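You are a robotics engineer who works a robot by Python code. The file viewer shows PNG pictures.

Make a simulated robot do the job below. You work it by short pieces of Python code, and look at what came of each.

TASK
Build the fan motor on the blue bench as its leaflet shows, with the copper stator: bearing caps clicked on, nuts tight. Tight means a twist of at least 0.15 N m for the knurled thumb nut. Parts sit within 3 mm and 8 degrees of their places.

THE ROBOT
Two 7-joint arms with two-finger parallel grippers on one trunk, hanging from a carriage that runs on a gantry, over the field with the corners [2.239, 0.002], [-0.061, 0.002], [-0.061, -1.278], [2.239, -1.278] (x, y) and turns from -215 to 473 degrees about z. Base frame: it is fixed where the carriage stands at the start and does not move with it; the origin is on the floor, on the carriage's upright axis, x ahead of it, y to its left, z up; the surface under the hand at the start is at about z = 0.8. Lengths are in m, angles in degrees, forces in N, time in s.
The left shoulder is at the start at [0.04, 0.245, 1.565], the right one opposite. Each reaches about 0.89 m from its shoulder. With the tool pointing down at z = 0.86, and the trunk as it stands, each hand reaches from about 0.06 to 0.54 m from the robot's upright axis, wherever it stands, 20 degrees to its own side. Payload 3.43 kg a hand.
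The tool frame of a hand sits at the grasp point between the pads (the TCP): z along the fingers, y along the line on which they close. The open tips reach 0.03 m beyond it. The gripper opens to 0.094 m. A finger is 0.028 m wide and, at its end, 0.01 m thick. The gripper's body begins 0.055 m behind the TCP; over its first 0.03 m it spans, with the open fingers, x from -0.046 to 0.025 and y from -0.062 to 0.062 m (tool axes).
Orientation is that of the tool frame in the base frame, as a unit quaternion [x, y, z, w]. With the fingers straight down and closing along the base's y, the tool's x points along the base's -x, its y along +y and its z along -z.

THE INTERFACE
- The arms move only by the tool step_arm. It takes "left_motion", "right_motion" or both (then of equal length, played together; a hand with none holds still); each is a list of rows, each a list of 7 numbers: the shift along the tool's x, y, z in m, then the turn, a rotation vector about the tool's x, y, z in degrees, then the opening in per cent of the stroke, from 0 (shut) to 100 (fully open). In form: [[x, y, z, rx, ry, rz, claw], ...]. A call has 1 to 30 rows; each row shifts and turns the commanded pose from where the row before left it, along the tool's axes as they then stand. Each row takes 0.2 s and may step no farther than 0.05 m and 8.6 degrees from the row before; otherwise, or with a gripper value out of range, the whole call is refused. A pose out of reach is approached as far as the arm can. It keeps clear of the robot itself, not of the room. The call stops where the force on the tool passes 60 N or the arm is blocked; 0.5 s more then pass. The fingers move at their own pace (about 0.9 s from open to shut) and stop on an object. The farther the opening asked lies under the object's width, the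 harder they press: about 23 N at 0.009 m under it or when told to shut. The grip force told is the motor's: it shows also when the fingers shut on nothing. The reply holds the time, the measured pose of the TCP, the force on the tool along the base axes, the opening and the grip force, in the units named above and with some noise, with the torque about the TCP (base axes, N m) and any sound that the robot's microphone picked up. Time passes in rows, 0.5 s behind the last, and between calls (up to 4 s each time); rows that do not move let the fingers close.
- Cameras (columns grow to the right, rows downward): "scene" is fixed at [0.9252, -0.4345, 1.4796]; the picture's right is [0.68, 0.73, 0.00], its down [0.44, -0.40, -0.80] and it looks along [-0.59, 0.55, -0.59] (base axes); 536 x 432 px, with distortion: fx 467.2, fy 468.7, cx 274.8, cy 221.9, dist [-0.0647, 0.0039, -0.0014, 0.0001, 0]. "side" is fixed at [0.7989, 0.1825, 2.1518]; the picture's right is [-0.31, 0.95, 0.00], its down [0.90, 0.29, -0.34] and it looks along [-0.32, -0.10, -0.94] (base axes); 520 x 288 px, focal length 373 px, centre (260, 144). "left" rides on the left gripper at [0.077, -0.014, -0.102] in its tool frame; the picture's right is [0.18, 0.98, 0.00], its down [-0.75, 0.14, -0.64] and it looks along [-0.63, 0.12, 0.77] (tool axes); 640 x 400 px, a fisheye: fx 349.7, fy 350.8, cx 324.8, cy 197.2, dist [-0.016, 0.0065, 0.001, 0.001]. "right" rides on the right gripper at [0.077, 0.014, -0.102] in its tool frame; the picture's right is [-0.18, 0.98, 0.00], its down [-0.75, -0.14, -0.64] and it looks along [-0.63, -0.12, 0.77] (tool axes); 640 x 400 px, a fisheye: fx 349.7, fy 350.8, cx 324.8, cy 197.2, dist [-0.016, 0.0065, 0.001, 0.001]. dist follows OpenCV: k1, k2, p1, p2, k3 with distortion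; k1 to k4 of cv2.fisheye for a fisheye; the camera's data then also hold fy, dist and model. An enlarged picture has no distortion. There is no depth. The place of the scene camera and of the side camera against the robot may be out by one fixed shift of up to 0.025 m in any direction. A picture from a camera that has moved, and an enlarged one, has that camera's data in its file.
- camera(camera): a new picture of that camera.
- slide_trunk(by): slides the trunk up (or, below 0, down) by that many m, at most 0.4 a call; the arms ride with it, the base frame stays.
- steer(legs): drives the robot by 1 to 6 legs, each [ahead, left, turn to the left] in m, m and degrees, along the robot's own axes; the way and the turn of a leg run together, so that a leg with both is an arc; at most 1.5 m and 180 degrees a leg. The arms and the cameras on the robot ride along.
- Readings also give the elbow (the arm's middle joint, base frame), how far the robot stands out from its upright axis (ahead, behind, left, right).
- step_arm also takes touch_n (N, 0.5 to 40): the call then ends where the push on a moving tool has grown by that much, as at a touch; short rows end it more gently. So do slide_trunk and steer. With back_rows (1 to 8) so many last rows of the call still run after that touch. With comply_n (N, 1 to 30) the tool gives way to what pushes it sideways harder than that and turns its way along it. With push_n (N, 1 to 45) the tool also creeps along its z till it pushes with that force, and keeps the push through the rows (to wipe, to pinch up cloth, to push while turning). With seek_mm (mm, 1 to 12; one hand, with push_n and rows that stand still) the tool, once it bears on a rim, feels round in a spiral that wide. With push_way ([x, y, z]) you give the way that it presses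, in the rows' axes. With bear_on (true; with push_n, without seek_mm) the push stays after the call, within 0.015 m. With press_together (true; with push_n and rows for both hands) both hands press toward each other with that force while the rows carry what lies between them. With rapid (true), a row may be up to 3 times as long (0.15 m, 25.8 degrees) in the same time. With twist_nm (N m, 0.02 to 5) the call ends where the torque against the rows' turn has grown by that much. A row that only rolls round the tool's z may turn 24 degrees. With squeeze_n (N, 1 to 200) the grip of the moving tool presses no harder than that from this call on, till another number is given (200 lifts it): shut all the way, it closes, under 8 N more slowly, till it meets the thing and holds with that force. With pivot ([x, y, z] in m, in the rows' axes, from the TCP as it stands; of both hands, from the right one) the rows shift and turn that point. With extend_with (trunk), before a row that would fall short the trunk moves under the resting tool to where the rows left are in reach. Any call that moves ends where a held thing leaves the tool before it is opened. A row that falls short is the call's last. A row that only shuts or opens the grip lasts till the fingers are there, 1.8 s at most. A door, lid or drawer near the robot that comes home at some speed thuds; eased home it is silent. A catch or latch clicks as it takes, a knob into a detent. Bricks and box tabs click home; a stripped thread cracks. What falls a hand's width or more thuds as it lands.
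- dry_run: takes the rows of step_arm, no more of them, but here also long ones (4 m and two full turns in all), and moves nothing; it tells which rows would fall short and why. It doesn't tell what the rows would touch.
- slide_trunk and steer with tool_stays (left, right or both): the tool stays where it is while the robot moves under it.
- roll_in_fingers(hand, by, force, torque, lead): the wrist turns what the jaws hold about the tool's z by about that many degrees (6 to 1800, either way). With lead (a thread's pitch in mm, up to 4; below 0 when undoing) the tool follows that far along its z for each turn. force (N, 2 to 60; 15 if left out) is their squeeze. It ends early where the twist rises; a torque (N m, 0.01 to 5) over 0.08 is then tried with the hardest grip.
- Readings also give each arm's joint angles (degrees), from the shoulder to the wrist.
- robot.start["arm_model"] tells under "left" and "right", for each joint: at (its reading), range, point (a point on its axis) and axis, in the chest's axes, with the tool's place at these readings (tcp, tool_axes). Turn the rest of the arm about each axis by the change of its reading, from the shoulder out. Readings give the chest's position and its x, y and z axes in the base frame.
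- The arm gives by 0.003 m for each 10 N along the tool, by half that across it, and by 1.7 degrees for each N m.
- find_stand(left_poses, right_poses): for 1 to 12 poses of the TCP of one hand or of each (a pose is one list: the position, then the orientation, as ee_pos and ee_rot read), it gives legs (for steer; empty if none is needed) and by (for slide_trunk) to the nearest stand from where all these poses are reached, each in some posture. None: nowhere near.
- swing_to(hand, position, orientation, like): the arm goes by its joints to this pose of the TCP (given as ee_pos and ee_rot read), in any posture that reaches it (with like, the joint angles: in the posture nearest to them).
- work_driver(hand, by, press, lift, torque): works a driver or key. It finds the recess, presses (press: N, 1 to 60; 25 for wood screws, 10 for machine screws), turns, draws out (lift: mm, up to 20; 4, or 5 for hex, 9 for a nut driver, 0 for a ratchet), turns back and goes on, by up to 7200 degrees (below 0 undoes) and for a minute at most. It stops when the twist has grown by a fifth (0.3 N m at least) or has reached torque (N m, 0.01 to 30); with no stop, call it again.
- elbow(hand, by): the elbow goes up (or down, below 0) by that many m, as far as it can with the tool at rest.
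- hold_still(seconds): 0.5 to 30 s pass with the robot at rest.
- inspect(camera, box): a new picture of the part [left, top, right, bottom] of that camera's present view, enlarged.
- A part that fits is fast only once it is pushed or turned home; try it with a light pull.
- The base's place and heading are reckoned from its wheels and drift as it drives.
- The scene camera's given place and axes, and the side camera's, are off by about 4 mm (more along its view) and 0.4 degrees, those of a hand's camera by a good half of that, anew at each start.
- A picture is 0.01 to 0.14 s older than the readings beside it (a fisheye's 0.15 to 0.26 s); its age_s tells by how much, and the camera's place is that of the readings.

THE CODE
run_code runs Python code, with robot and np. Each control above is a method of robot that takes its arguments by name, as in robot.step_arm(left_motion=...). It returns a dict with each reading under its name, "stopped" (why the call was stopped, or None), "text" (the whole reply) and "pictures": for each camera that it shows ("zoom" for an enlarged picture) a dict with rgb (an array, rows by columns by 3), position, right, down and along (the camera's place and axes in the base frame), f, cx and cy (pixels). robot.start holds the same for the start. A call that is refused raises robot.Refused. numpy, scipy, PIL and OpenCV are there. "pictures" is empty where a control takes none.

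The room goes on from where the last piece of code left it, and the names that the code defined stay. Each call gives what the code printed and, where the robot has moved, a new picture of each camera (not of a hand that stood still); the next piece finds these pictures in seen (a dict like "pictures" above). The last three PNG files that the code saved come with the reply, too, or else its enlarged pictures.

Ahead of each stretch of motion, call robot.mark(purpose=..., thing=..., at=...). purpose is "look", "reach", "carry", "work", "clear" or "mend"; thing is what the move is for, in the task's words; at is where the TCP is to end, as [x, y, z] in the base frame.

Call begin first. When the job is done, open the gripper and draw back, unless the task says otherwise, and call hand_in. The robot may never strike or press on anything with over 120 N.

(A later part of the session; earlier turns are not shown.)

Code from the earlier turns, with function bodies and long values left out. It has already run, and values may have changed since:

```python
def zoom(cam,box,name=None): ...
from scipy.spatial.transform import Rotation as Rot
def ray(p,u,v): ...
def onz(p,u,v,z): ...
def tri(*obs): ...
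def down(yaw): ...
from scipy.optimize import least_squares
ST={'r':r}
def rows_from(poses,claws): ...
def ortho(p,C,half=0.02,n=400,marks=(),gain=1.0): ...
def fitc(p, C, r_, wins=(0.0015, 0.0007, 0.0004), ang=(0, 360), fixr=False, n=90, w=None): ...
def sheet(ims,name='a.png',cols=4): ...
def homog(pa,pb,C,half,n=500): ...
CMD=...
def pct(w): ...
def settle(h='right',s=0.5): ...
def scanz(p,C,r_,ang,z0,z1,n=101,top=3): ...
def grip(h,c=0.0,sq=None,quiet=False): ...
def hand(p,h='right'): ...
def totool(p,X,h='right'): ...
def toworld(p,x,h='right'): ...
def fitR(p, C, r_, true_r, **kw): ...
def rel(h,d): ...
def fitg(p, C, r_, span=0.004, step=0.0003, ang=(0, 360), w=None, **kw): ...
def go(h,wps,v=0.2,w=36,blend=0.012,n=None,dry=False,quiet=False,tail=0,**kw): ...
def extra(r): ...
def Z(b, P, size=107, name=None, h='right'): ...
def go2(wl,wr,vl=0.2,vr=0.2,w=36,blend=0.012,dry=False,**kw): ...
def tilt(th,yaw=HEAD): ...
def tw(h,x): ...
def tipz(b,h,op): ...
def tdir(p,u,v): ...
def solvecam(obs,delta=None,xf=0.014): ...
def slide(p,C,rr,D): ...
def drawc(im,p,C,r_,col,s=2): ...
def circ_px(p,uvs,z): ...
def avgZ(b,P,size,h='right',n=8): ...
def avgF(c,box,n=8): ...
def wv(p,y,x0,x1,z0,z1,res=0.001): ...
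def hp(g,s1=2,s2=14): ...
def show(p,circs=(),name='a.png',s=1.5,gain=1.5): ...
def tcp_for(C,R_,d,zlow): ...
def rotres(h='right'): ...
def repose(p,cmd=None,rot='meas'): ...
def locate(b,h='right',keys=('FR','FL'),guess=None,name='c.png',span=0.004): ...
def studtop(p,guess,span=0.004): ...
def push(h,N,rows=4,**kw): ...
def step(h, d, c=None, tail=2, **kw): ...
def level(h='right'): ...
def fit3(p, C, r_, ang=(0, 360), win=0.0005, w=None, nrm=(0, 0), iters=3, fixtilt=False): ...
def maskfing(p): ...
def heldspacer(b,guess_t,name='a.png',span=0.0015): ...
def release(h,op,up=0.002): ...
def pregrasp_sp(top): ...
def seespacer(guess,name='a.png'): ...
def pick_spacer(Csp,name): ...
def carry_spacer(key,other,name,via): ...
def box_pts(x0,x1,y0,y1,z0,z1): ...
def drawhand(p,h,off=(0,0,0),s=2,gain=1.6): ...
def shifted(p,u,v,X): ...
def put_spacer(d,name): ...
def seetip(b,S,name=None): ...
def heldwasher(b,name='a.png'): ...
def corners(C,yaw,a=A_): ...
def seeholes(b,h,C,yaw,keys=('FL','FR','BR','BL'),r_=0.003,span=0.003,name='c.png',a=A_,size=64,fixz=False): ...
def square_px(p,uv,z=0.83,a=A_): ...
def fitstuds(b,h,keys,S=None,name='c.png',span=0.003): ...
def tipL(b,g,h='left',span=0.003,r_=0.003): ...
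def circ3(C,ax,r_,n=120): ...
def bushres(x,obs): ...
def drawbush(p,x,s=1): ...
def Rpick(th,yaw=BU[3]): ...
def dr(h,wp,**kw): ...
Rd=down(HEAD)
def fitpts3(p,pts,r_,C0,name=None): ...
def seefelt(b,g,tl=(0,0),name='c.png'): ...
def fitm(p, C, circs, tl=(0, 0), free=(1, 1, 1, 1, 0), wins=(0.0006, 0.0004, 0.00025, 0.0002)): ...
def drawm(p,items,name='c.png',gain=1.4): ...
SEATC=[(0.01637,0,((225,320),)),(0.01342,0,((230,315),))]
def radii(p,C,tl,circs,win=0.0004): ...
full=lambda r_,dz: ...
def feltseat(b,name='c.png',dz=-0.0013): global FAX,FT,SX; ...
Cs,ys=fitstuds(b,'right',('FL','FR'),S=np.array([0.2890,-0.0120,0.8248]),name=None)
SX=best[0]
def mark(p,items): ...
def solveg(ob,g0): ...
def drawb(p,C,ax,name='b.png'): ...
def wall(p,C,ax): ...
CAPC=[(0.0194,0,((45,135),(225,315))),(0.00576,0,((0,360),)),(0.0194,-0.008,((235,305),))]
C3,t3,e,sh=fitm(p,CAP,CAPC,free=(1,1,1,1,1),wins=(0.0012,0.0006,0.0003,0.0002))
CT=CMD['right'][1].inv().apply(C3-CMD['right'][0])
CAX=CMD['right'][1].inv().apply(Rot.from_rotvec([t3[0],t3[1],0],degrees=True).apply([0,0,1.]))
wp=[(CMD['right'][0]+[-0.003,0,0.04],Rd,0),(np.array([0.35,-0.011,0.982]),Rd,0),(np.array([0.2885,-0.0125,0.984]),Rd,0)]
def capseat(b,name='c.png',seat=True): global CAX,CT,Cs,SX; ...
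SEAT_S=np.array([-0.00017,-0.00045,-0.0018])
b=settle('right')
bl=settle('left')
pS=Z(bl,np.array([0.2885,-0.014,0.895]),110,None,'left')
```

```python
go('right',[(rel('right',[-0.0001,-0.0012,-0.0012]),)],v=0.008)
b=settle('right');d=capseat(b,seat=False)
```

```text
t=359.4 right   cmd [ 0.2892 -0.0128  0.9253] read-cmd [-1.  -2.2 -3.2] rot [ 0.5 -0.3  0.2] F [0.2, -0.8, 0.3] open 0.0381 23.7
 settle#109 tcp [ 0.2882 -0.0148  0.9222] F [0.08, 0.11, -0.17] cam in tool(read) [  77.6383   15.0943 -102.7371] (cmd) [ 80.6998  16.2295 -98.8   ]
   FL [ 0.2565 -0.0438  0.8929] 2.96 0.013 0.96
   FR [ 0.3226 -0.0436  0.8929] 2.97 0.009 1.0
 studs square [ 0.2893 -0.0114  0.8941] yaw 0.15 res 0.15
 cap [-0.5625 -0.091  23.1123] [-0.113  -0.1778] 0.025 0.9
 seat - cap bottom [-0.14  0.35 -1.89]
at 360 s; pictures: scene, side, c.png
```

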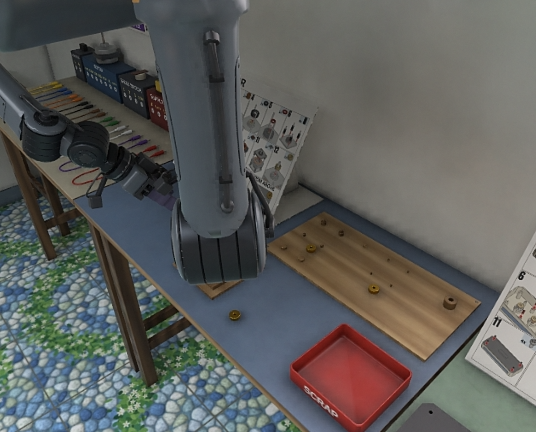

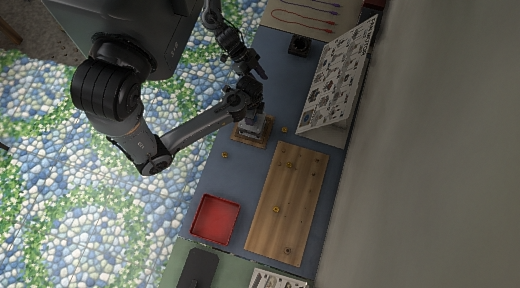

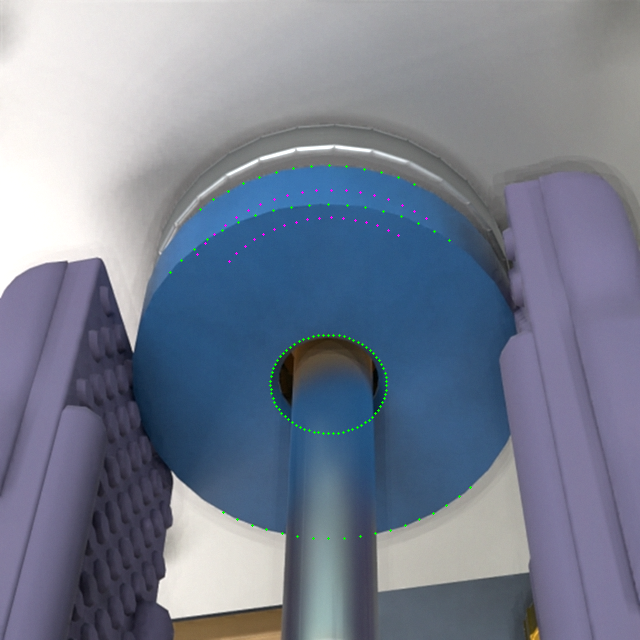

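```python
robot.mark(purpose='work',thing='blue bearing cap',at=[0.289,-0.0127,0.918])
r=go('right',[(rel('right',[-0.0001,0.0002,-0.009]),)],v=0.006,touch_n=8,tail=2)
b=settle('right');d=capseat(b,seat=False)
bl=settle('left');pS=Z(bl,np.array([0.2885,-0.014,0.893]),80,None,'left');show(pS,name='a.png',s=1.3,gain=1.8)
```

```text
t=362.3 right STOP: stopped in row 9 (right hand): the force on the tool changed by as much as was asked; the commanded pose now lies on the row's line, as far along as the tool got cmd [ 0.2891 -0.0126  0.9179] read-cmd [-1.3 -1.   0. ] rot [ 0.6 -0.2  0.2] F [1.7, 0.1, 1.6] open 0.0381 23.0
 settle#110 tcp [ 0.2883 -0.0139  0.918 ] F [-0.1, 0.22, 0.31] cam in tool(read) [  78.4694   13.9128 -101.6401] (cmd) [  80.7819   14.8482 -100.9023]
   FL [ 0.2569 -0.0448  0.8929] 2.91 0.013 0.96
   FR [ 0.3215 -0.0446  0.8929] 2.92 0.01 1.0
 studs square [ 0.2893 -0.0115  0.8914] yaw 0.16 res 0.12
 cap [-0.7537 -0.1227 23.3799] [ 0.1496 -0.1709] 0.027 0.87
 seat - cap bottom [-0.11 -0.07  3.11]
 settle#111 tcp [ 0.1395 -0.0383  0.9258] F [0.2, 0.08, 0.1] cam in tool(read) [  76.0244  -14.3738 -101.9342] (cmd) [  73.8088  -12.2435 -102.1395]
at 363 s; pictures: scene, right, side, c.png, a.png
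```

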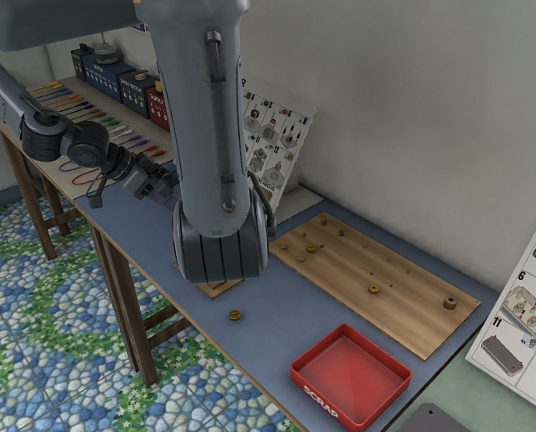

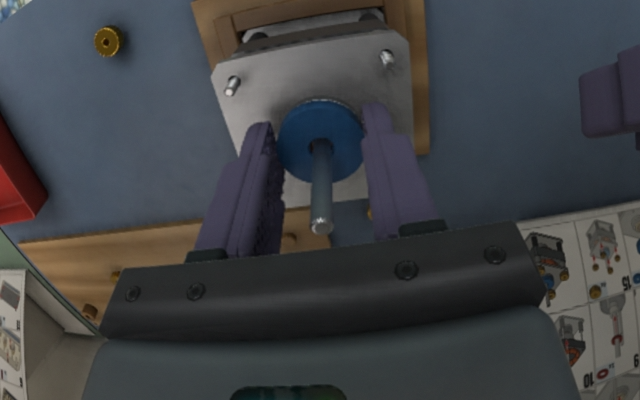

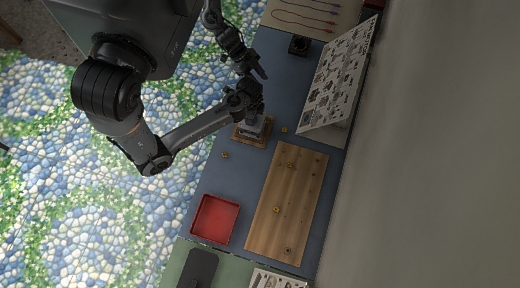

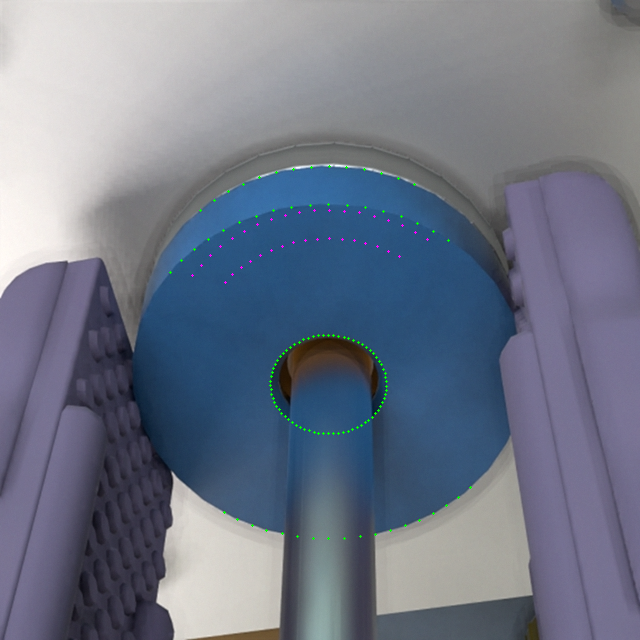

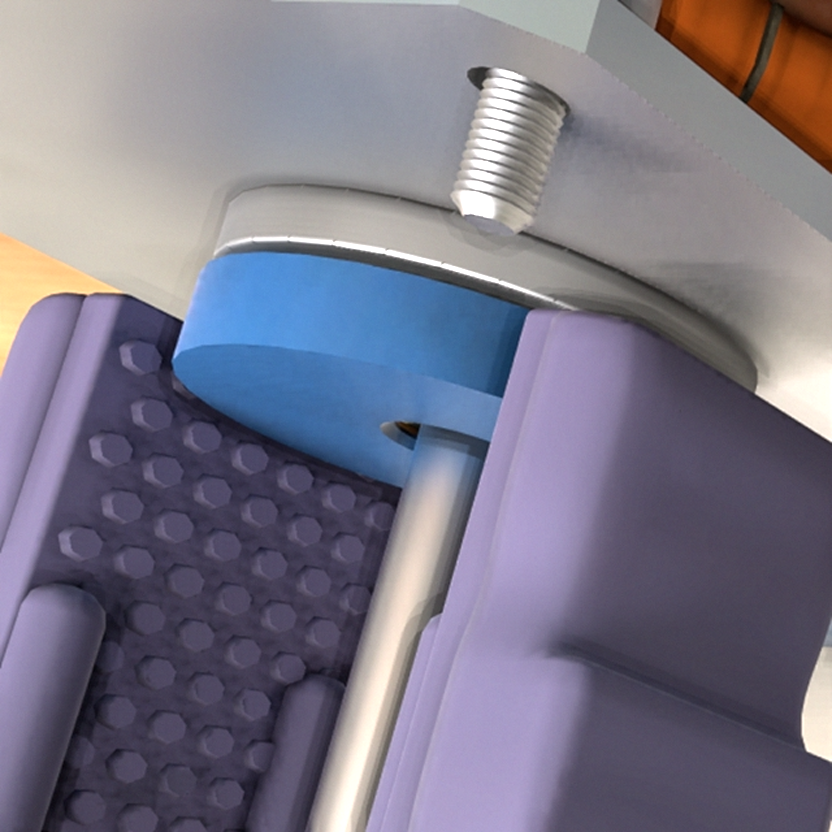

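```python
p0=CMD['right'][0].copy()
grip('right',pct(0.044),quiet=True)
go('right',[(p0+[0,0.0005,0.0105],Rd,pct(0.044))],v=0.03,quiet=True)
grip('right',pct(0.014),quiet=True)
r=go('right',[(p0+[0,0.0005,0.003],Rd,pct(0.014))],v=0.008,touch_n=4)
r=push('right',40,rows=6)
bl=robot.camera(camera='left')['pictures']['left'];pS=Z(bl,np.array([0.2885,-0.014,0.893]),80,None,'left');show(pS,name='a.png',s=1.3,gain=1.8)
```

```text
t=367.8 right STOP: stopped in row 5 (right hand): the force on the tool changed by as much as was asked; the commanded pose now lies on the row's line, as far along as the tool got cmd [ 0.2891 -0.0121  0.9231] read-cmd [-1.2 -3.9  0. ] rot [ 0.6 -0.2  0.2] F [0.9, 0.5, 0.2] open 0.0142 0.0
push 40 stopped None moved [-0.1  1.7 -0.5] F [5.8, -6.3, 38.7] [4.56, -4.69, 30.2] open 0.0141
 > heard: snap
at 369 s; pictures: scene, right, side, a.png
```

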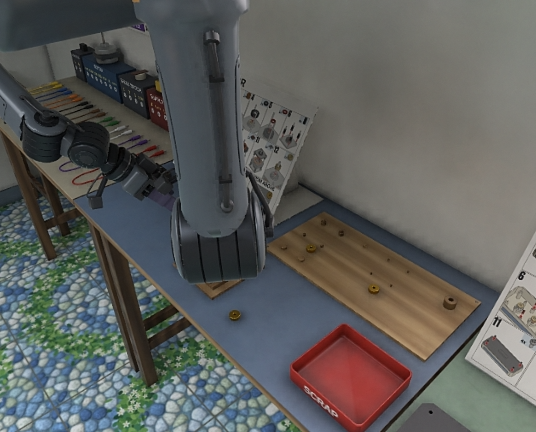

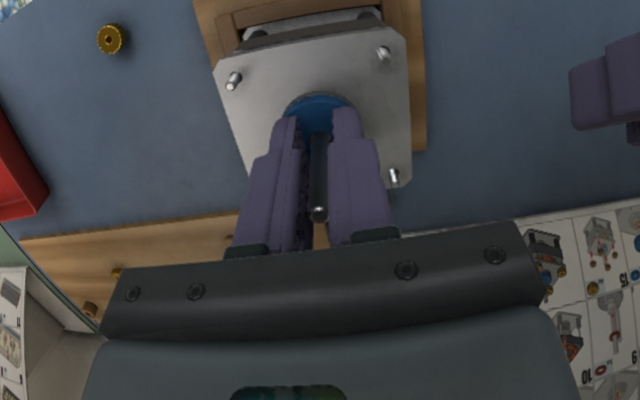

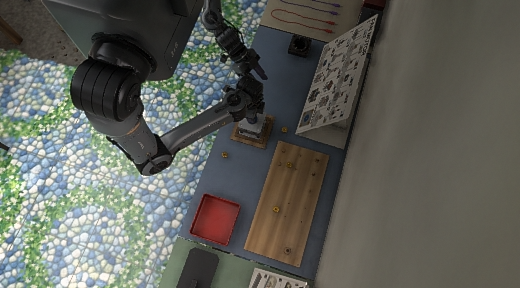

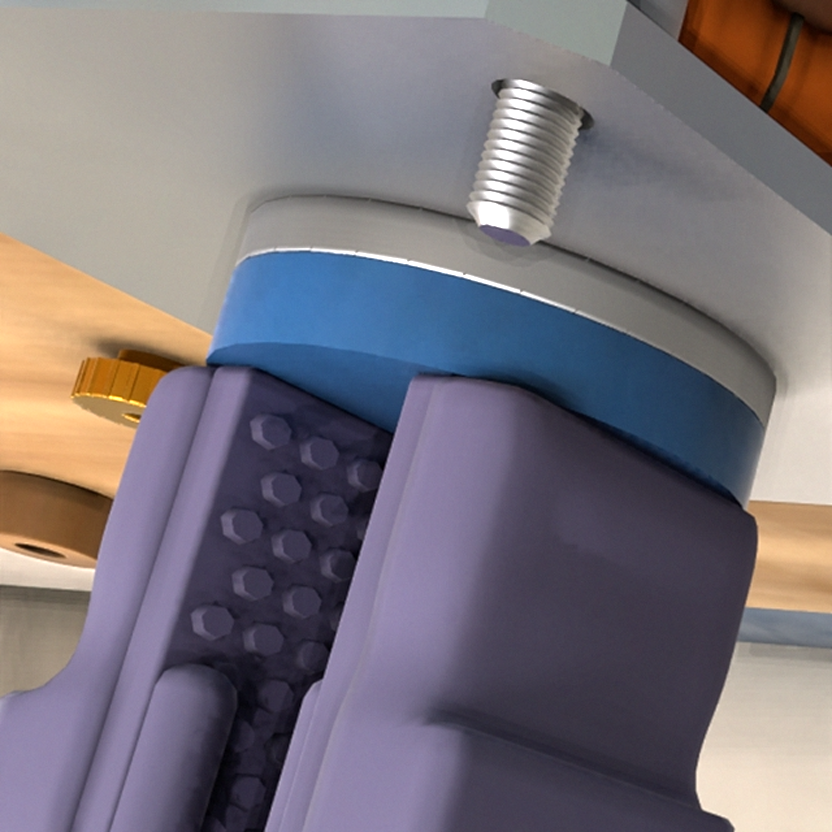

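```python
CMD['right'][0][2]=0.9226-0.0155
robot.mark(purpose='clear',thing='blue bearing cap',at=[0.289,-0.012,0.93])
go('right',[(rel('right',[0,0,0.023]),)],v=0.04)
b=settle('right');p2=Z(b,[0.425,-0.075,0.808],70,None,'right')
bl=settle('left');p1=Z(bl,[0.262,0.108,0.806],64,None,'left')
pA=zoom('left',[270,115,350,195]);pB=zoom('left',[440,145,510,215])
sheet([np.clip(x['rgb']*1.5,0,255).astype(np.uint8) for x in (p1,p2,pA,pB)],'a.png',2)
```

```text
t=370.4 right   cmd [ 0.2891 -0.0121  0.9301] read-cmd [ 0.3 -2.5  1.8] rot [ 0.6 -0.2  0.2] F [-0.1, -0.4, 0.2] open 0.0142 0.0
 settle#112 tcp [ 0.2895 -0.0146  0.9315] F [-0.64, -0.05, -0.04] cam in tool(read) [  78.7361   15.8172 -101.751 ] (cmd) [  82.2728   15.5672 -102.3   ]
 settle#113 tcp [ 0.1391 -0.0374  0.9258] F [0.13, 0.0, -0.36] cam in tool(read) [  76.368   -15.1554 -101.8291] (cmd) [  73.5722  -12.4039 -101.5493]
at 371 s; pictures: scene, right, side, a.png
```

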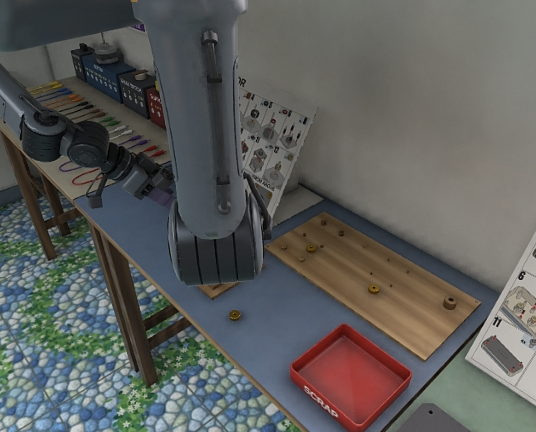

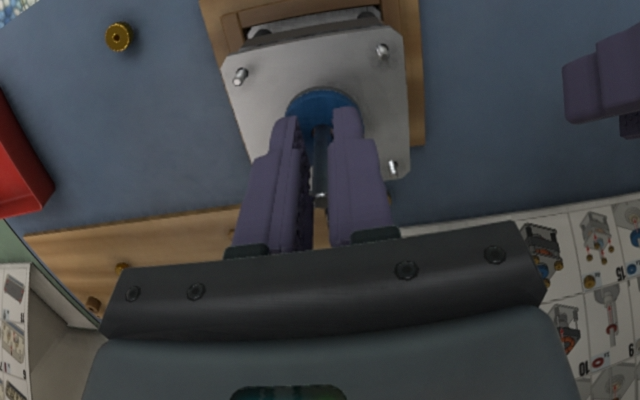

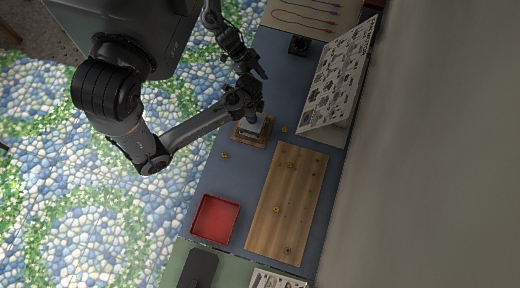

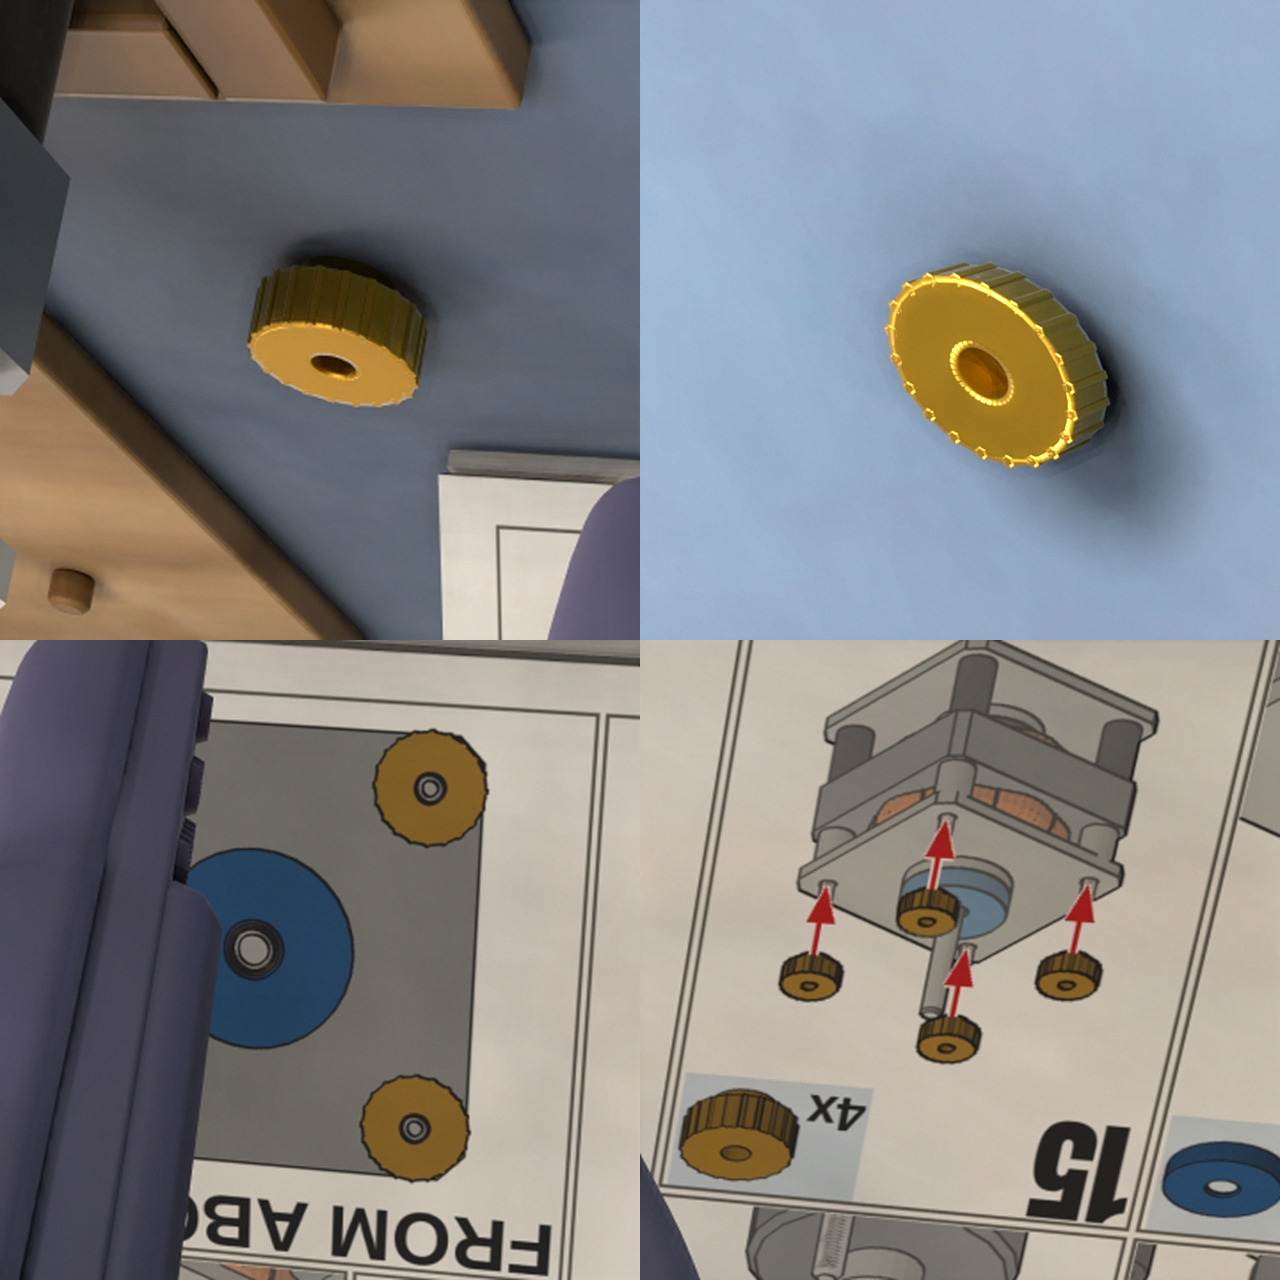

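```python
N2RAY=ray(p2,341,373);N1RAY=ray(p1,334,365)
print(onz(p2,341,373,0.811),onz(p1,334,365,0.811))
ST4=corners([0.2888,-0.0125,0.8915],0.2)
def drp(h,poses,c=30):
    rows=rows_from([(CMD[h][0],CMD[h][1])]+poses,[c]*len(poses));t=robot.dry_run(**{h+'_motion':rows})['text'];print(t[:400]);return t
pre=[(np.array([0.289,-0.045,0.94]),Rd),(np.array([0.425,-0.075,0.87]),down(180)),(np.array([0.425,-0.075,0.835]),down(180))]
drp('right',pre+[(ST4['FR']+[0.03,0,0.055],down(180)),(ST4['FR']+[0,0,0.05],down(180))]+[(ST4['FR']+[0,0,0.035],down(y)) for y in (180,135,90,45,0,-45,-90,-120)])
for k in ('FL','BR','BL'):
    print(k);drp('right',[(ST4[k]+[0,0,0.05],down(180))]+[(ST4[k]+[0,0,0.035],down(y)) for y in (180,135,90,45,0,-45,-90,-120)])
```

```text
[ 0.4269 -0.074   0.811 ] [0.2606 0.1063 0.811 ]
right hand would fall short: row 13 (row 13: joint 5, 7 at its end (1 is at the shoulder); short by 0.003 m and 16.0 degrees; another posture of the arm reaches the last pose; with extend_with the robot looks for a place from which the rows are in reach)
FL
right hand would fall short: row 9 (row 9: the arm would meet the robot's body; short by 0.001 m and 20.0 degrees; another posture of the arm reaches the last pose; with extend_with the robot looks for a place from which the rows are in reach)
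BR
right hand would fall short: row 9 (row 9: joint 5, 7 at its end (1 is at the shoulder); short by 0.001 m and 3.0 degrees; another posture of the arm reaches the last pose; with extend_with the robot looks for a place from which the rows are in reach)
BL
right hand would fall short: row 9 (row 9: the arm would meet the robot's body; short by 0.0 m and 28.0 degrees; another posture of the arm reaches the last pose; with extend_with the robot looks for a place from which the rows are in reach)
at 371 s; pictures: scene, side
```

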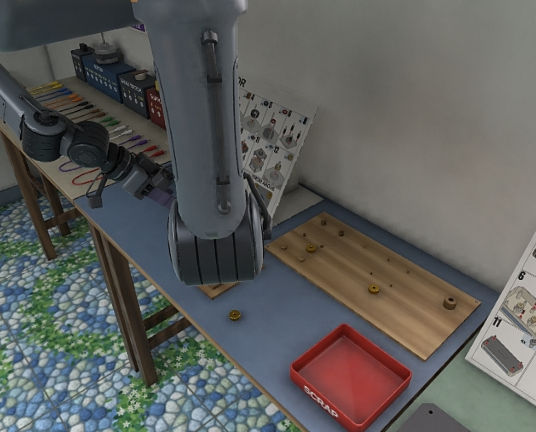

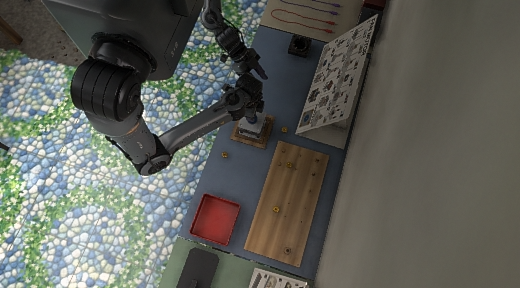

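```python
robot.mark(purpose='reach',thing='knurled thumb nut',at=[0.427,-0.074,0.836])
wp=[(np.array([0.291,-0.052,0.942]),Rd,pct(0.016)),(np.array([0.385,-0.07,0.925]),down(170),pct(0.03)),(np.array([0.427,-0.074,0.862]),down(270),pct(0.034))]
t=dr('right',wp,v=0.16,w=39,blend=0.006)
if 'every row' in t:
    go('right',wp,v=0.16,w=39,blend=0.006)
    b=settle('right');show(b,name='b.png',s=2);p=Z(b,[0.427,-0.074,0.811],64,'a.png','right');print(ST['r']['right_joint angles'],rotres('right'))
```

```text
27 every row is in reach
t=377.3 right   cmd [ 0.427 -0.074  0.862] read-cmd [-0.5 -1.3  2.3] rot [ 0.6 -0.3  0.5] F [-0.4, -0.3, -0.2] open 0.0337 0.1
 settle#114 tcp [ 0.4265 -0.0751  0.8644] F [0.08, 0.16, 0.41] cam in tool(read) [  75.2281   15.1097 -101.2725] (cmd) [  73.1   13.4 -104.6]
[26.3, 32.3, -94.5, 100.2, -47.3, -57.5, -43.2] (array([ 0.65, -0.32,  0.49]), array([ 0.54, -0.32,  0.37]))
at 378 s; pictures: scene, right, side, b.png, a.png
```

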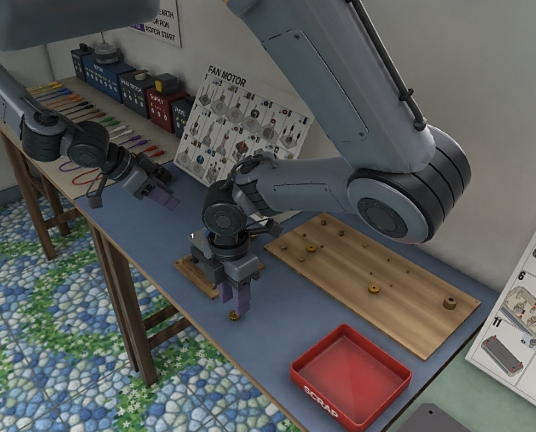

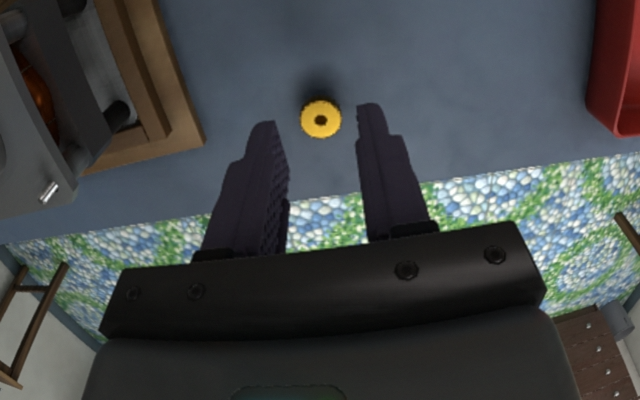

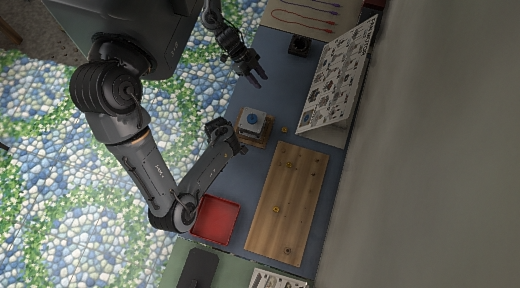

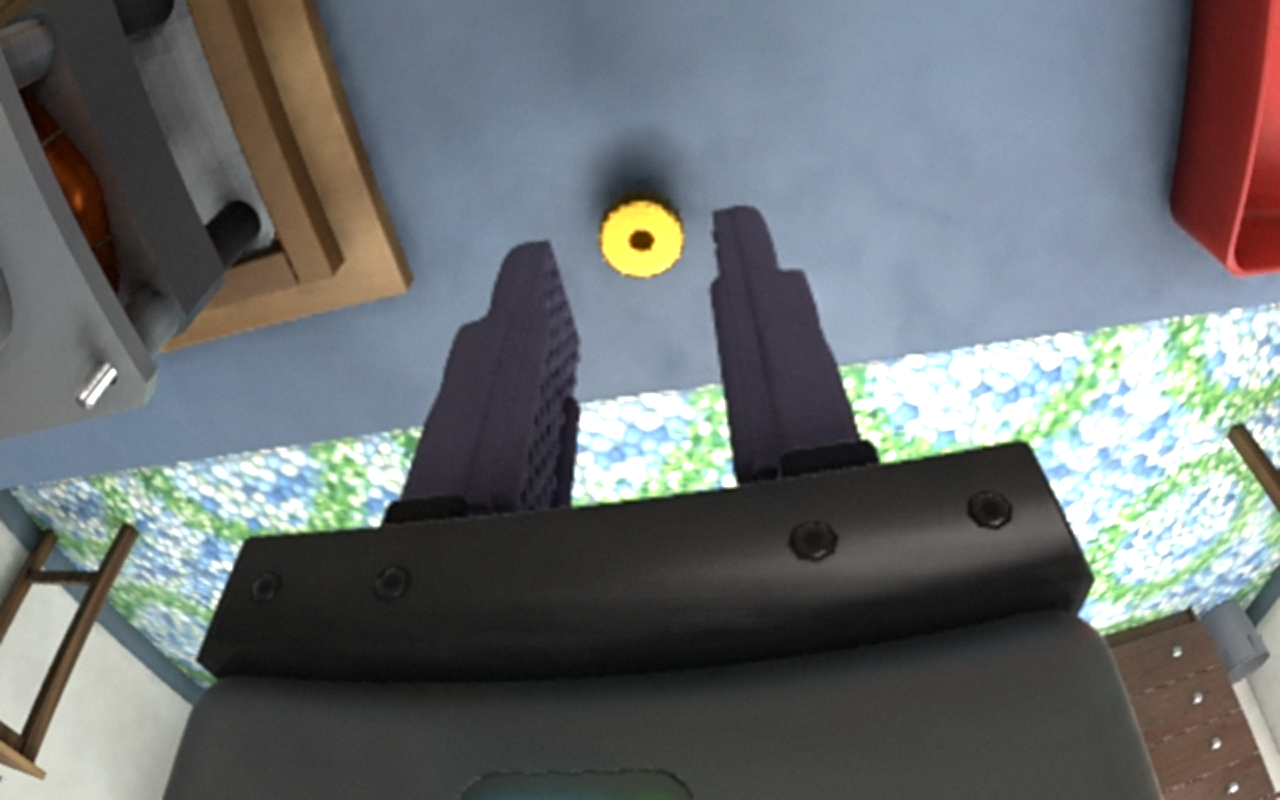

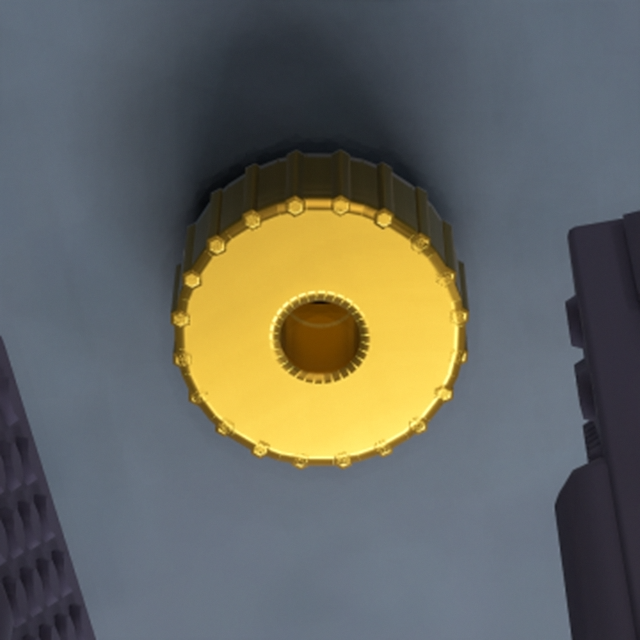

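```python
X,res=tri((p,321,339),(p2,341,373));print(X,res)
g=onz(p,321,339,X[2])
for r0 in (0.0026,0.0035,0.0096,0.0102):
    c,rr,e,sh=fitc(p,g,r0,wins=(0.0004,0.00025));print(r0,c,rr*2000,e,sh)
c,rr,e,sh=fitc(p,g,0.0035,wins=(0.0004,0.00025))
sheet([ortho(p,c,0.016,800,[(c,0.0035),(c,0.0102),(c,0.0106),(c-[0,0,0.008],0.0102)],gain=1.0)],'a.png',1)
pn=p
```

```text
[ 0.4267 -0.0741  0.8114] [0.0001, 0.0001]
0.0026 [ 0.4267 -0.0741  0.8114] 5.741997676130061 0.03164272817102014 0.8222222222222222
0.0035 [ 0.4267 -0.0742  0.8114] 6.918845800960515 0.03533482361394954 0.9555555555555556
0.0096 [ 0.4267 -0.0742  0.8114] 19.44902299787004 0.039685585377813304 0.8888888888888888
0.0102 [ 0.4268 -0.0738  0.8114] 20.191711467950697 0.07548170284778395 0.7333333333333333
at 378 s; pictures: a.png
```

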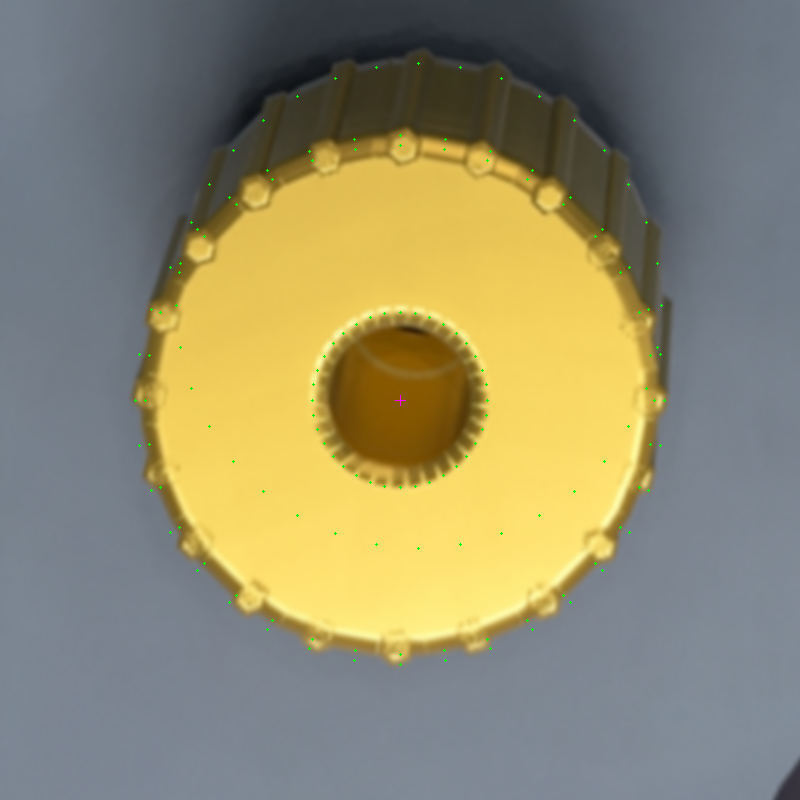

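```python
N2=c.copy();level('right');R270=down(270)
go('right',[(N2+[0,0,0.0248],R270,pct(0.030))],v=0.05)
b=settle('right')
NUTC=[(0.00346,0,((0,360),)),(0.009725,0,((0,360),))]
def seenut(b,g,h='right',name='c.png',free=(1,1,1,0,0),size=64,span=0.003):
    p=Z(b,g,size,None,h);maskfing(p)
    c,rr,e,sh=fitg(p,g,0.009725,span=span,step=0.00025,wins=(0.0003,0.0002))
    c=slide(p,c,rr,19.45) if abs(rr-0.009725)<0.0004 else c
    C3,t3,e,sh=fitm(p,c,NUTC,free=free,wins=(0.0003,0.0002,0.00015))
    T=CMD[h][1].inv().apply(C3-CMD[h][0]);print(' nut',C3,'in tool',(T*1000).round(2),t3.round(1),round(e,3),round(sh,2))
    if name: drawm(p,[(C3,t3,NUTC)],name,1.1)
    return C3,T
C3,NT=seenut(b,N2);print(rotres('right'))
```

```text
t=379.0 right   cmd [ 0.4267 -0.0742  0.8362] read-cmd [-0.7 -0.2  2. ] rot [ 0.2 -0.2 -0.2] F [-0.1, 0.5, 0.1] open 0.0305 0.0
 settle#115 tcp [ 0.4259 -0.0744  0.8384] F [-0.06, 0.17, -0.09] cam in tool(read) [  73.1296   14.1832 -102.2536] (cmd) [  72.6271   13.3419 -104.6886]
 nut [ 0.4268 -0.0743  0.811 ] in tool [-0.08  0.18 25.19] [0. 0.] 0.051 0.78
(array([ 0.16, -0.16, -0.16]), array([ 0.24, -0.11, -0.06]))
at 380 s; pictures: scene, right, side, c.png
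```

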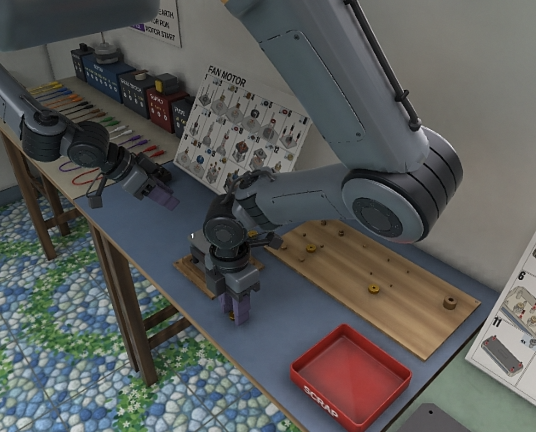

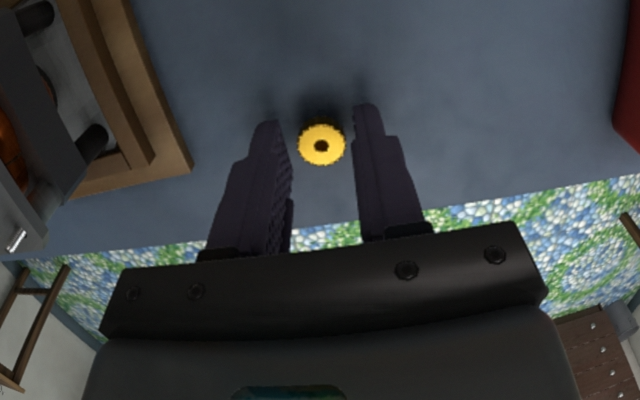

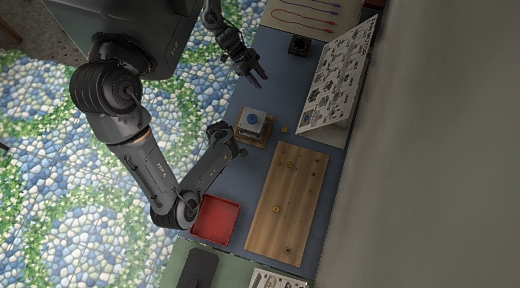

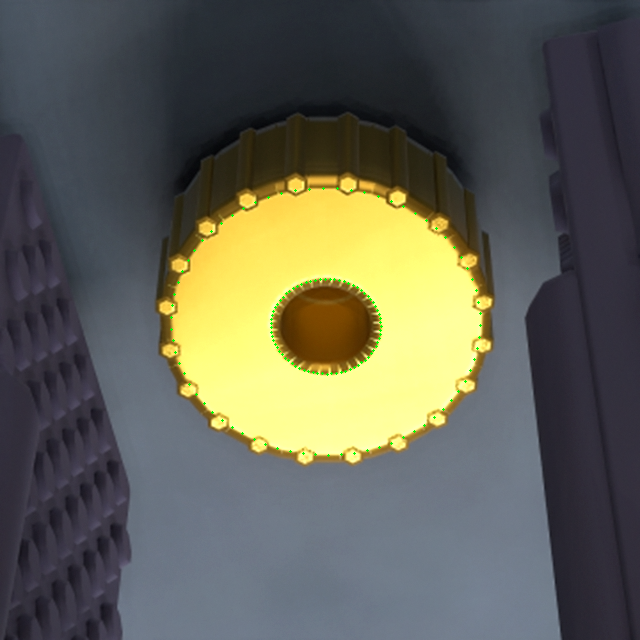

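```python
r=grip('right',0,16)
b=settle('right');C3,NT=seenut(b,C3,name=None,span=0.001)
robot.mark(purpose='carry',thing='knurled thumb nut',at=[0.3216,-0.045,0.928])
S_=ST4['FR']
wp=[(CMD['right'][0]+[-0.002,0,0.04],R270,0),(S_+[0.045,-0.008,0.056],R270,0),(S_+[0,0,0.056],R270,0)]
t=dr('right',wp,v=0.15)
if 'every row' in t:
    go('right',wp,v=0.15)
    b=settle('right');show(b,name='b.png',s=2);C3,NT=seenut(b,tw('right',NT),span=0.001);p=Z(b,S_+[0,0,0.005],100,'a.png','right');print(ST['r']['right_joint angles'],rotres('right'))
```

```text
t=380.9 stopped=None
 right pos [0.4261, -0.0742, 0.8384] rot [0.707, 0.707, -0.002, -0.002] F [0.1, -0.1, -0.1] T [0.03, -0.01, 0.0] open 0.0191 grip 12.9 q [26.5, 31.0, -97.0, 95.0, -41.0, -53.7, -47.6]
 > right joints allow a turn about the tool's z of: [300.0, -170.0]
 settle#116 tcp [ 0.4262 -0.0741  0.8384] F [0.06, 0.35, 0.27] cam in tool(read) [  74.0442   14.4673 -101.9577] (cmd) [  74.0271   14.4419 -104.1886]
 nut [ 0.4267 -0.0744  0.8111] in tool [-0.18  0.04 25.12] [0. 0.] 0.041 0.88
9 every row is in reach
t=383.7 right   cmd [ 0.3216 -0.0451  0.9475] read-cmd [-0.9 -1.   1.9] rot [-0.  -0.  -0.2] F [-0.5, 0.2, -0.9] open 0.0191 12.6
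 settle#117 tcp [ 0.3209 -0.0463  0.9494] F [-0.17, -0.48, -0.12] cam in tool(read) [  75.8864   14.8417 -101.714 ] (cmd) [  74.4857   14.4861 -103.7   ]
 nut [ 0.3217 -0.0452  0.9226] in tool [-0.14  0.1  24.93] [0. 0.] 0.034 0.79
[39.8, 12.0, -95.9, 99.7, -81.2, -51.1, -3.0] (array([ 0.08,  0.08, -0.16]), array([-0.03, -0.05, -0.01]))
at 384 s; pictures: scene, right, side, b.png, c.png, a.png
```

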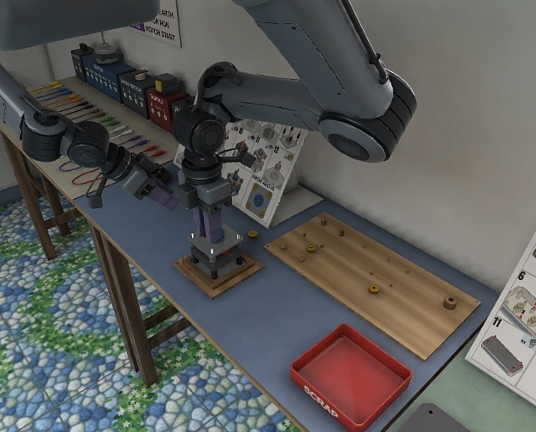

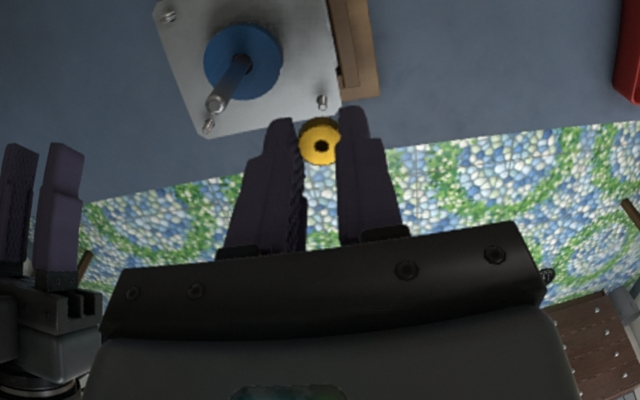

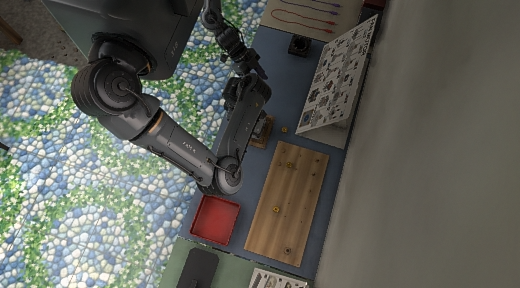

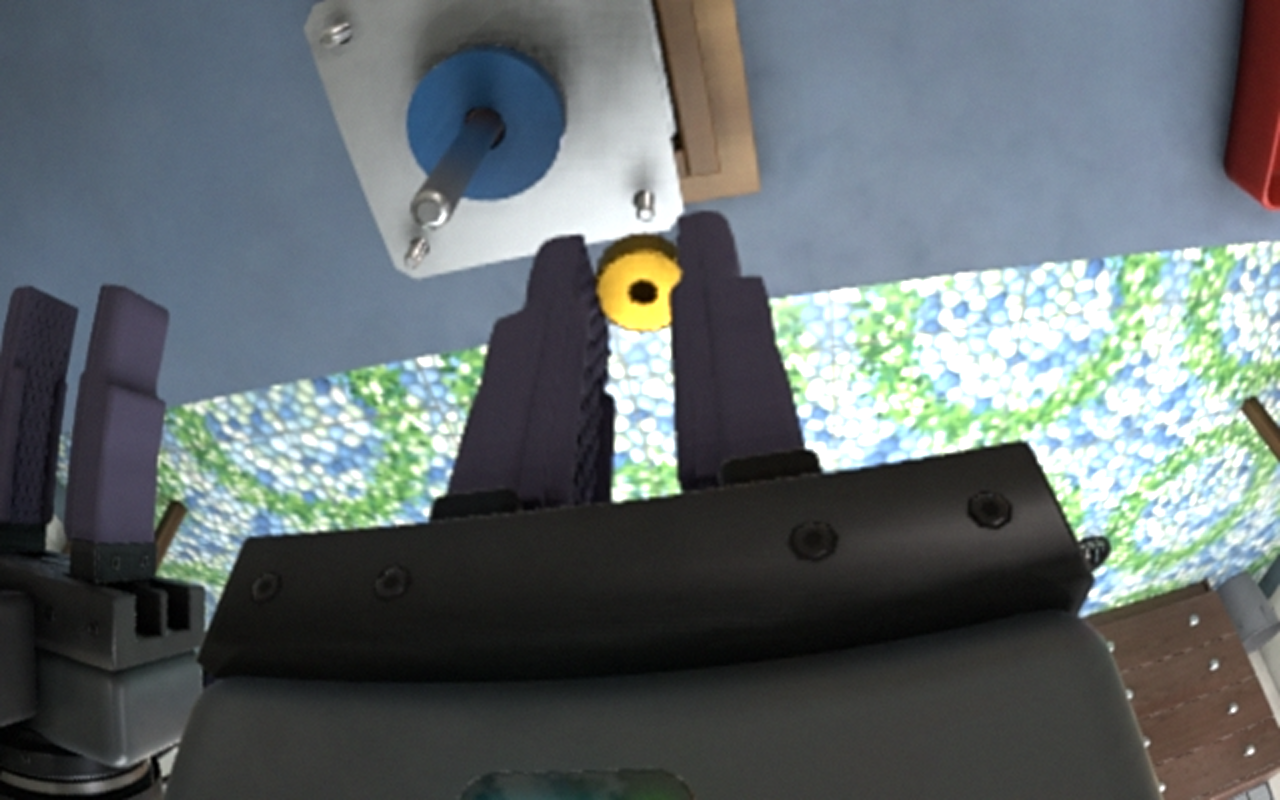

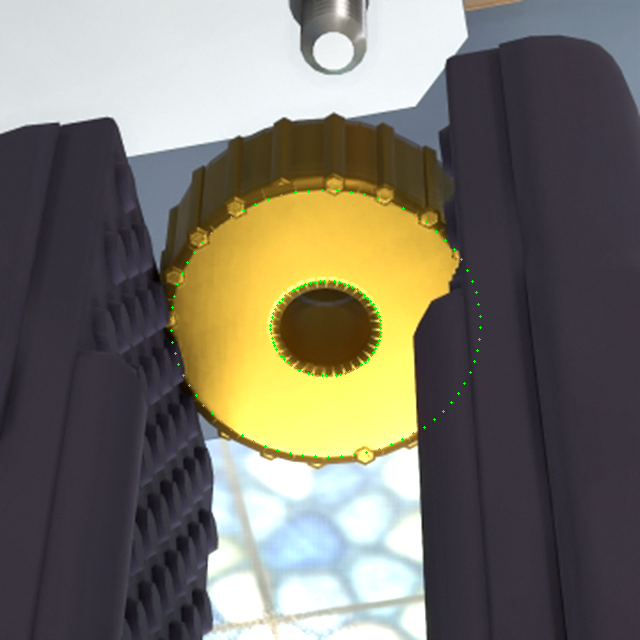

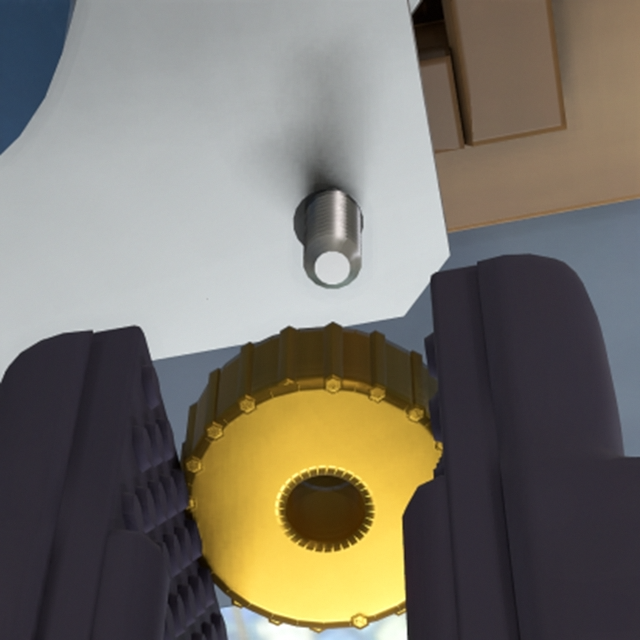

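```python
def studs(b,h,keys,Cg,name='c.png',span=0.004):
    cs0=corners(Cg,0.2);obs={};ims=[]
    for k in keys:
        p=Z(b,cs0[k],64,None,h);C,rr,e,sh=studtop(p,cs0[k],span);o=p['position'];ims.append(ortho(p,C,0.006,240,[(C,rr)],gain=1.0));print('  ',k,C,round(rr*2000,2),round(e,3),round(sh,2))
        if sh>0.6 and abs(rr*2000-2.97)<0.3: obs[k]=C
    if name: sheet(ims,name,cols=len(ims))
    def f(x):
        cs=corners(x[:3],x[3]);out=[]
        for k,c in obs.items(): out+=list((o+(c-o)*(x[2]-o[2])/(c[2]-o[2])-cs[k])[:2]*1000)
        return out+[(x[2]-Cg[2])*30,(x[3]-0.2)*0.3]
    s=least_squares(f,np.r_[Cg,0.2],x_scale=[1e-3]*3+[1]);print(' studs',list(obs),s.x[:3],'yaw %.2f'%s.x[3],'res',np.abs(s.fun).max().round(2))
    return s.x[:3],corners(s.x[:3],s.x[3])
Cg,cs=studs(b,'right',('FR','FL','BL'),np.array([0.2893,-0.0118,0.8895]))
print('stud - nut top',(cs['FR']-C3)*1000)
bl=settle('left');pS=Z(bl,ST4['FR']+[0,0,0.012],80,None,'left');show(pS,name='a.png',s=1.3,gain=1.6)
```

```text
FR [ 0.3226 -0.0423  0.8895] 2.95 0.013 1.0
   FL [ 0.2569 -0.0425  0.8895] 3.13 0.059 0.81
   BL [0.2568 0.0231 0.8895] 2.94 0.013 1.0
 studs ['FR', 'FL', 'BL'] [ 0.2898 -0.0094  0.89  ] yaw 0.17 res 0.05
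stud - nut top [  0.9293   3.1785 -32.5353]
 settle#118 tcp [ 0.1391 -0.0375  0.9256] F [0.39, -0.1, -0.46] cam in tool(read) [  76.2939  -15.1286 -101.7677] (cmd) [  73.7008  -12.4039 -101.3961]
at 385 s; pictures: scene, side, c.png, a.png
```

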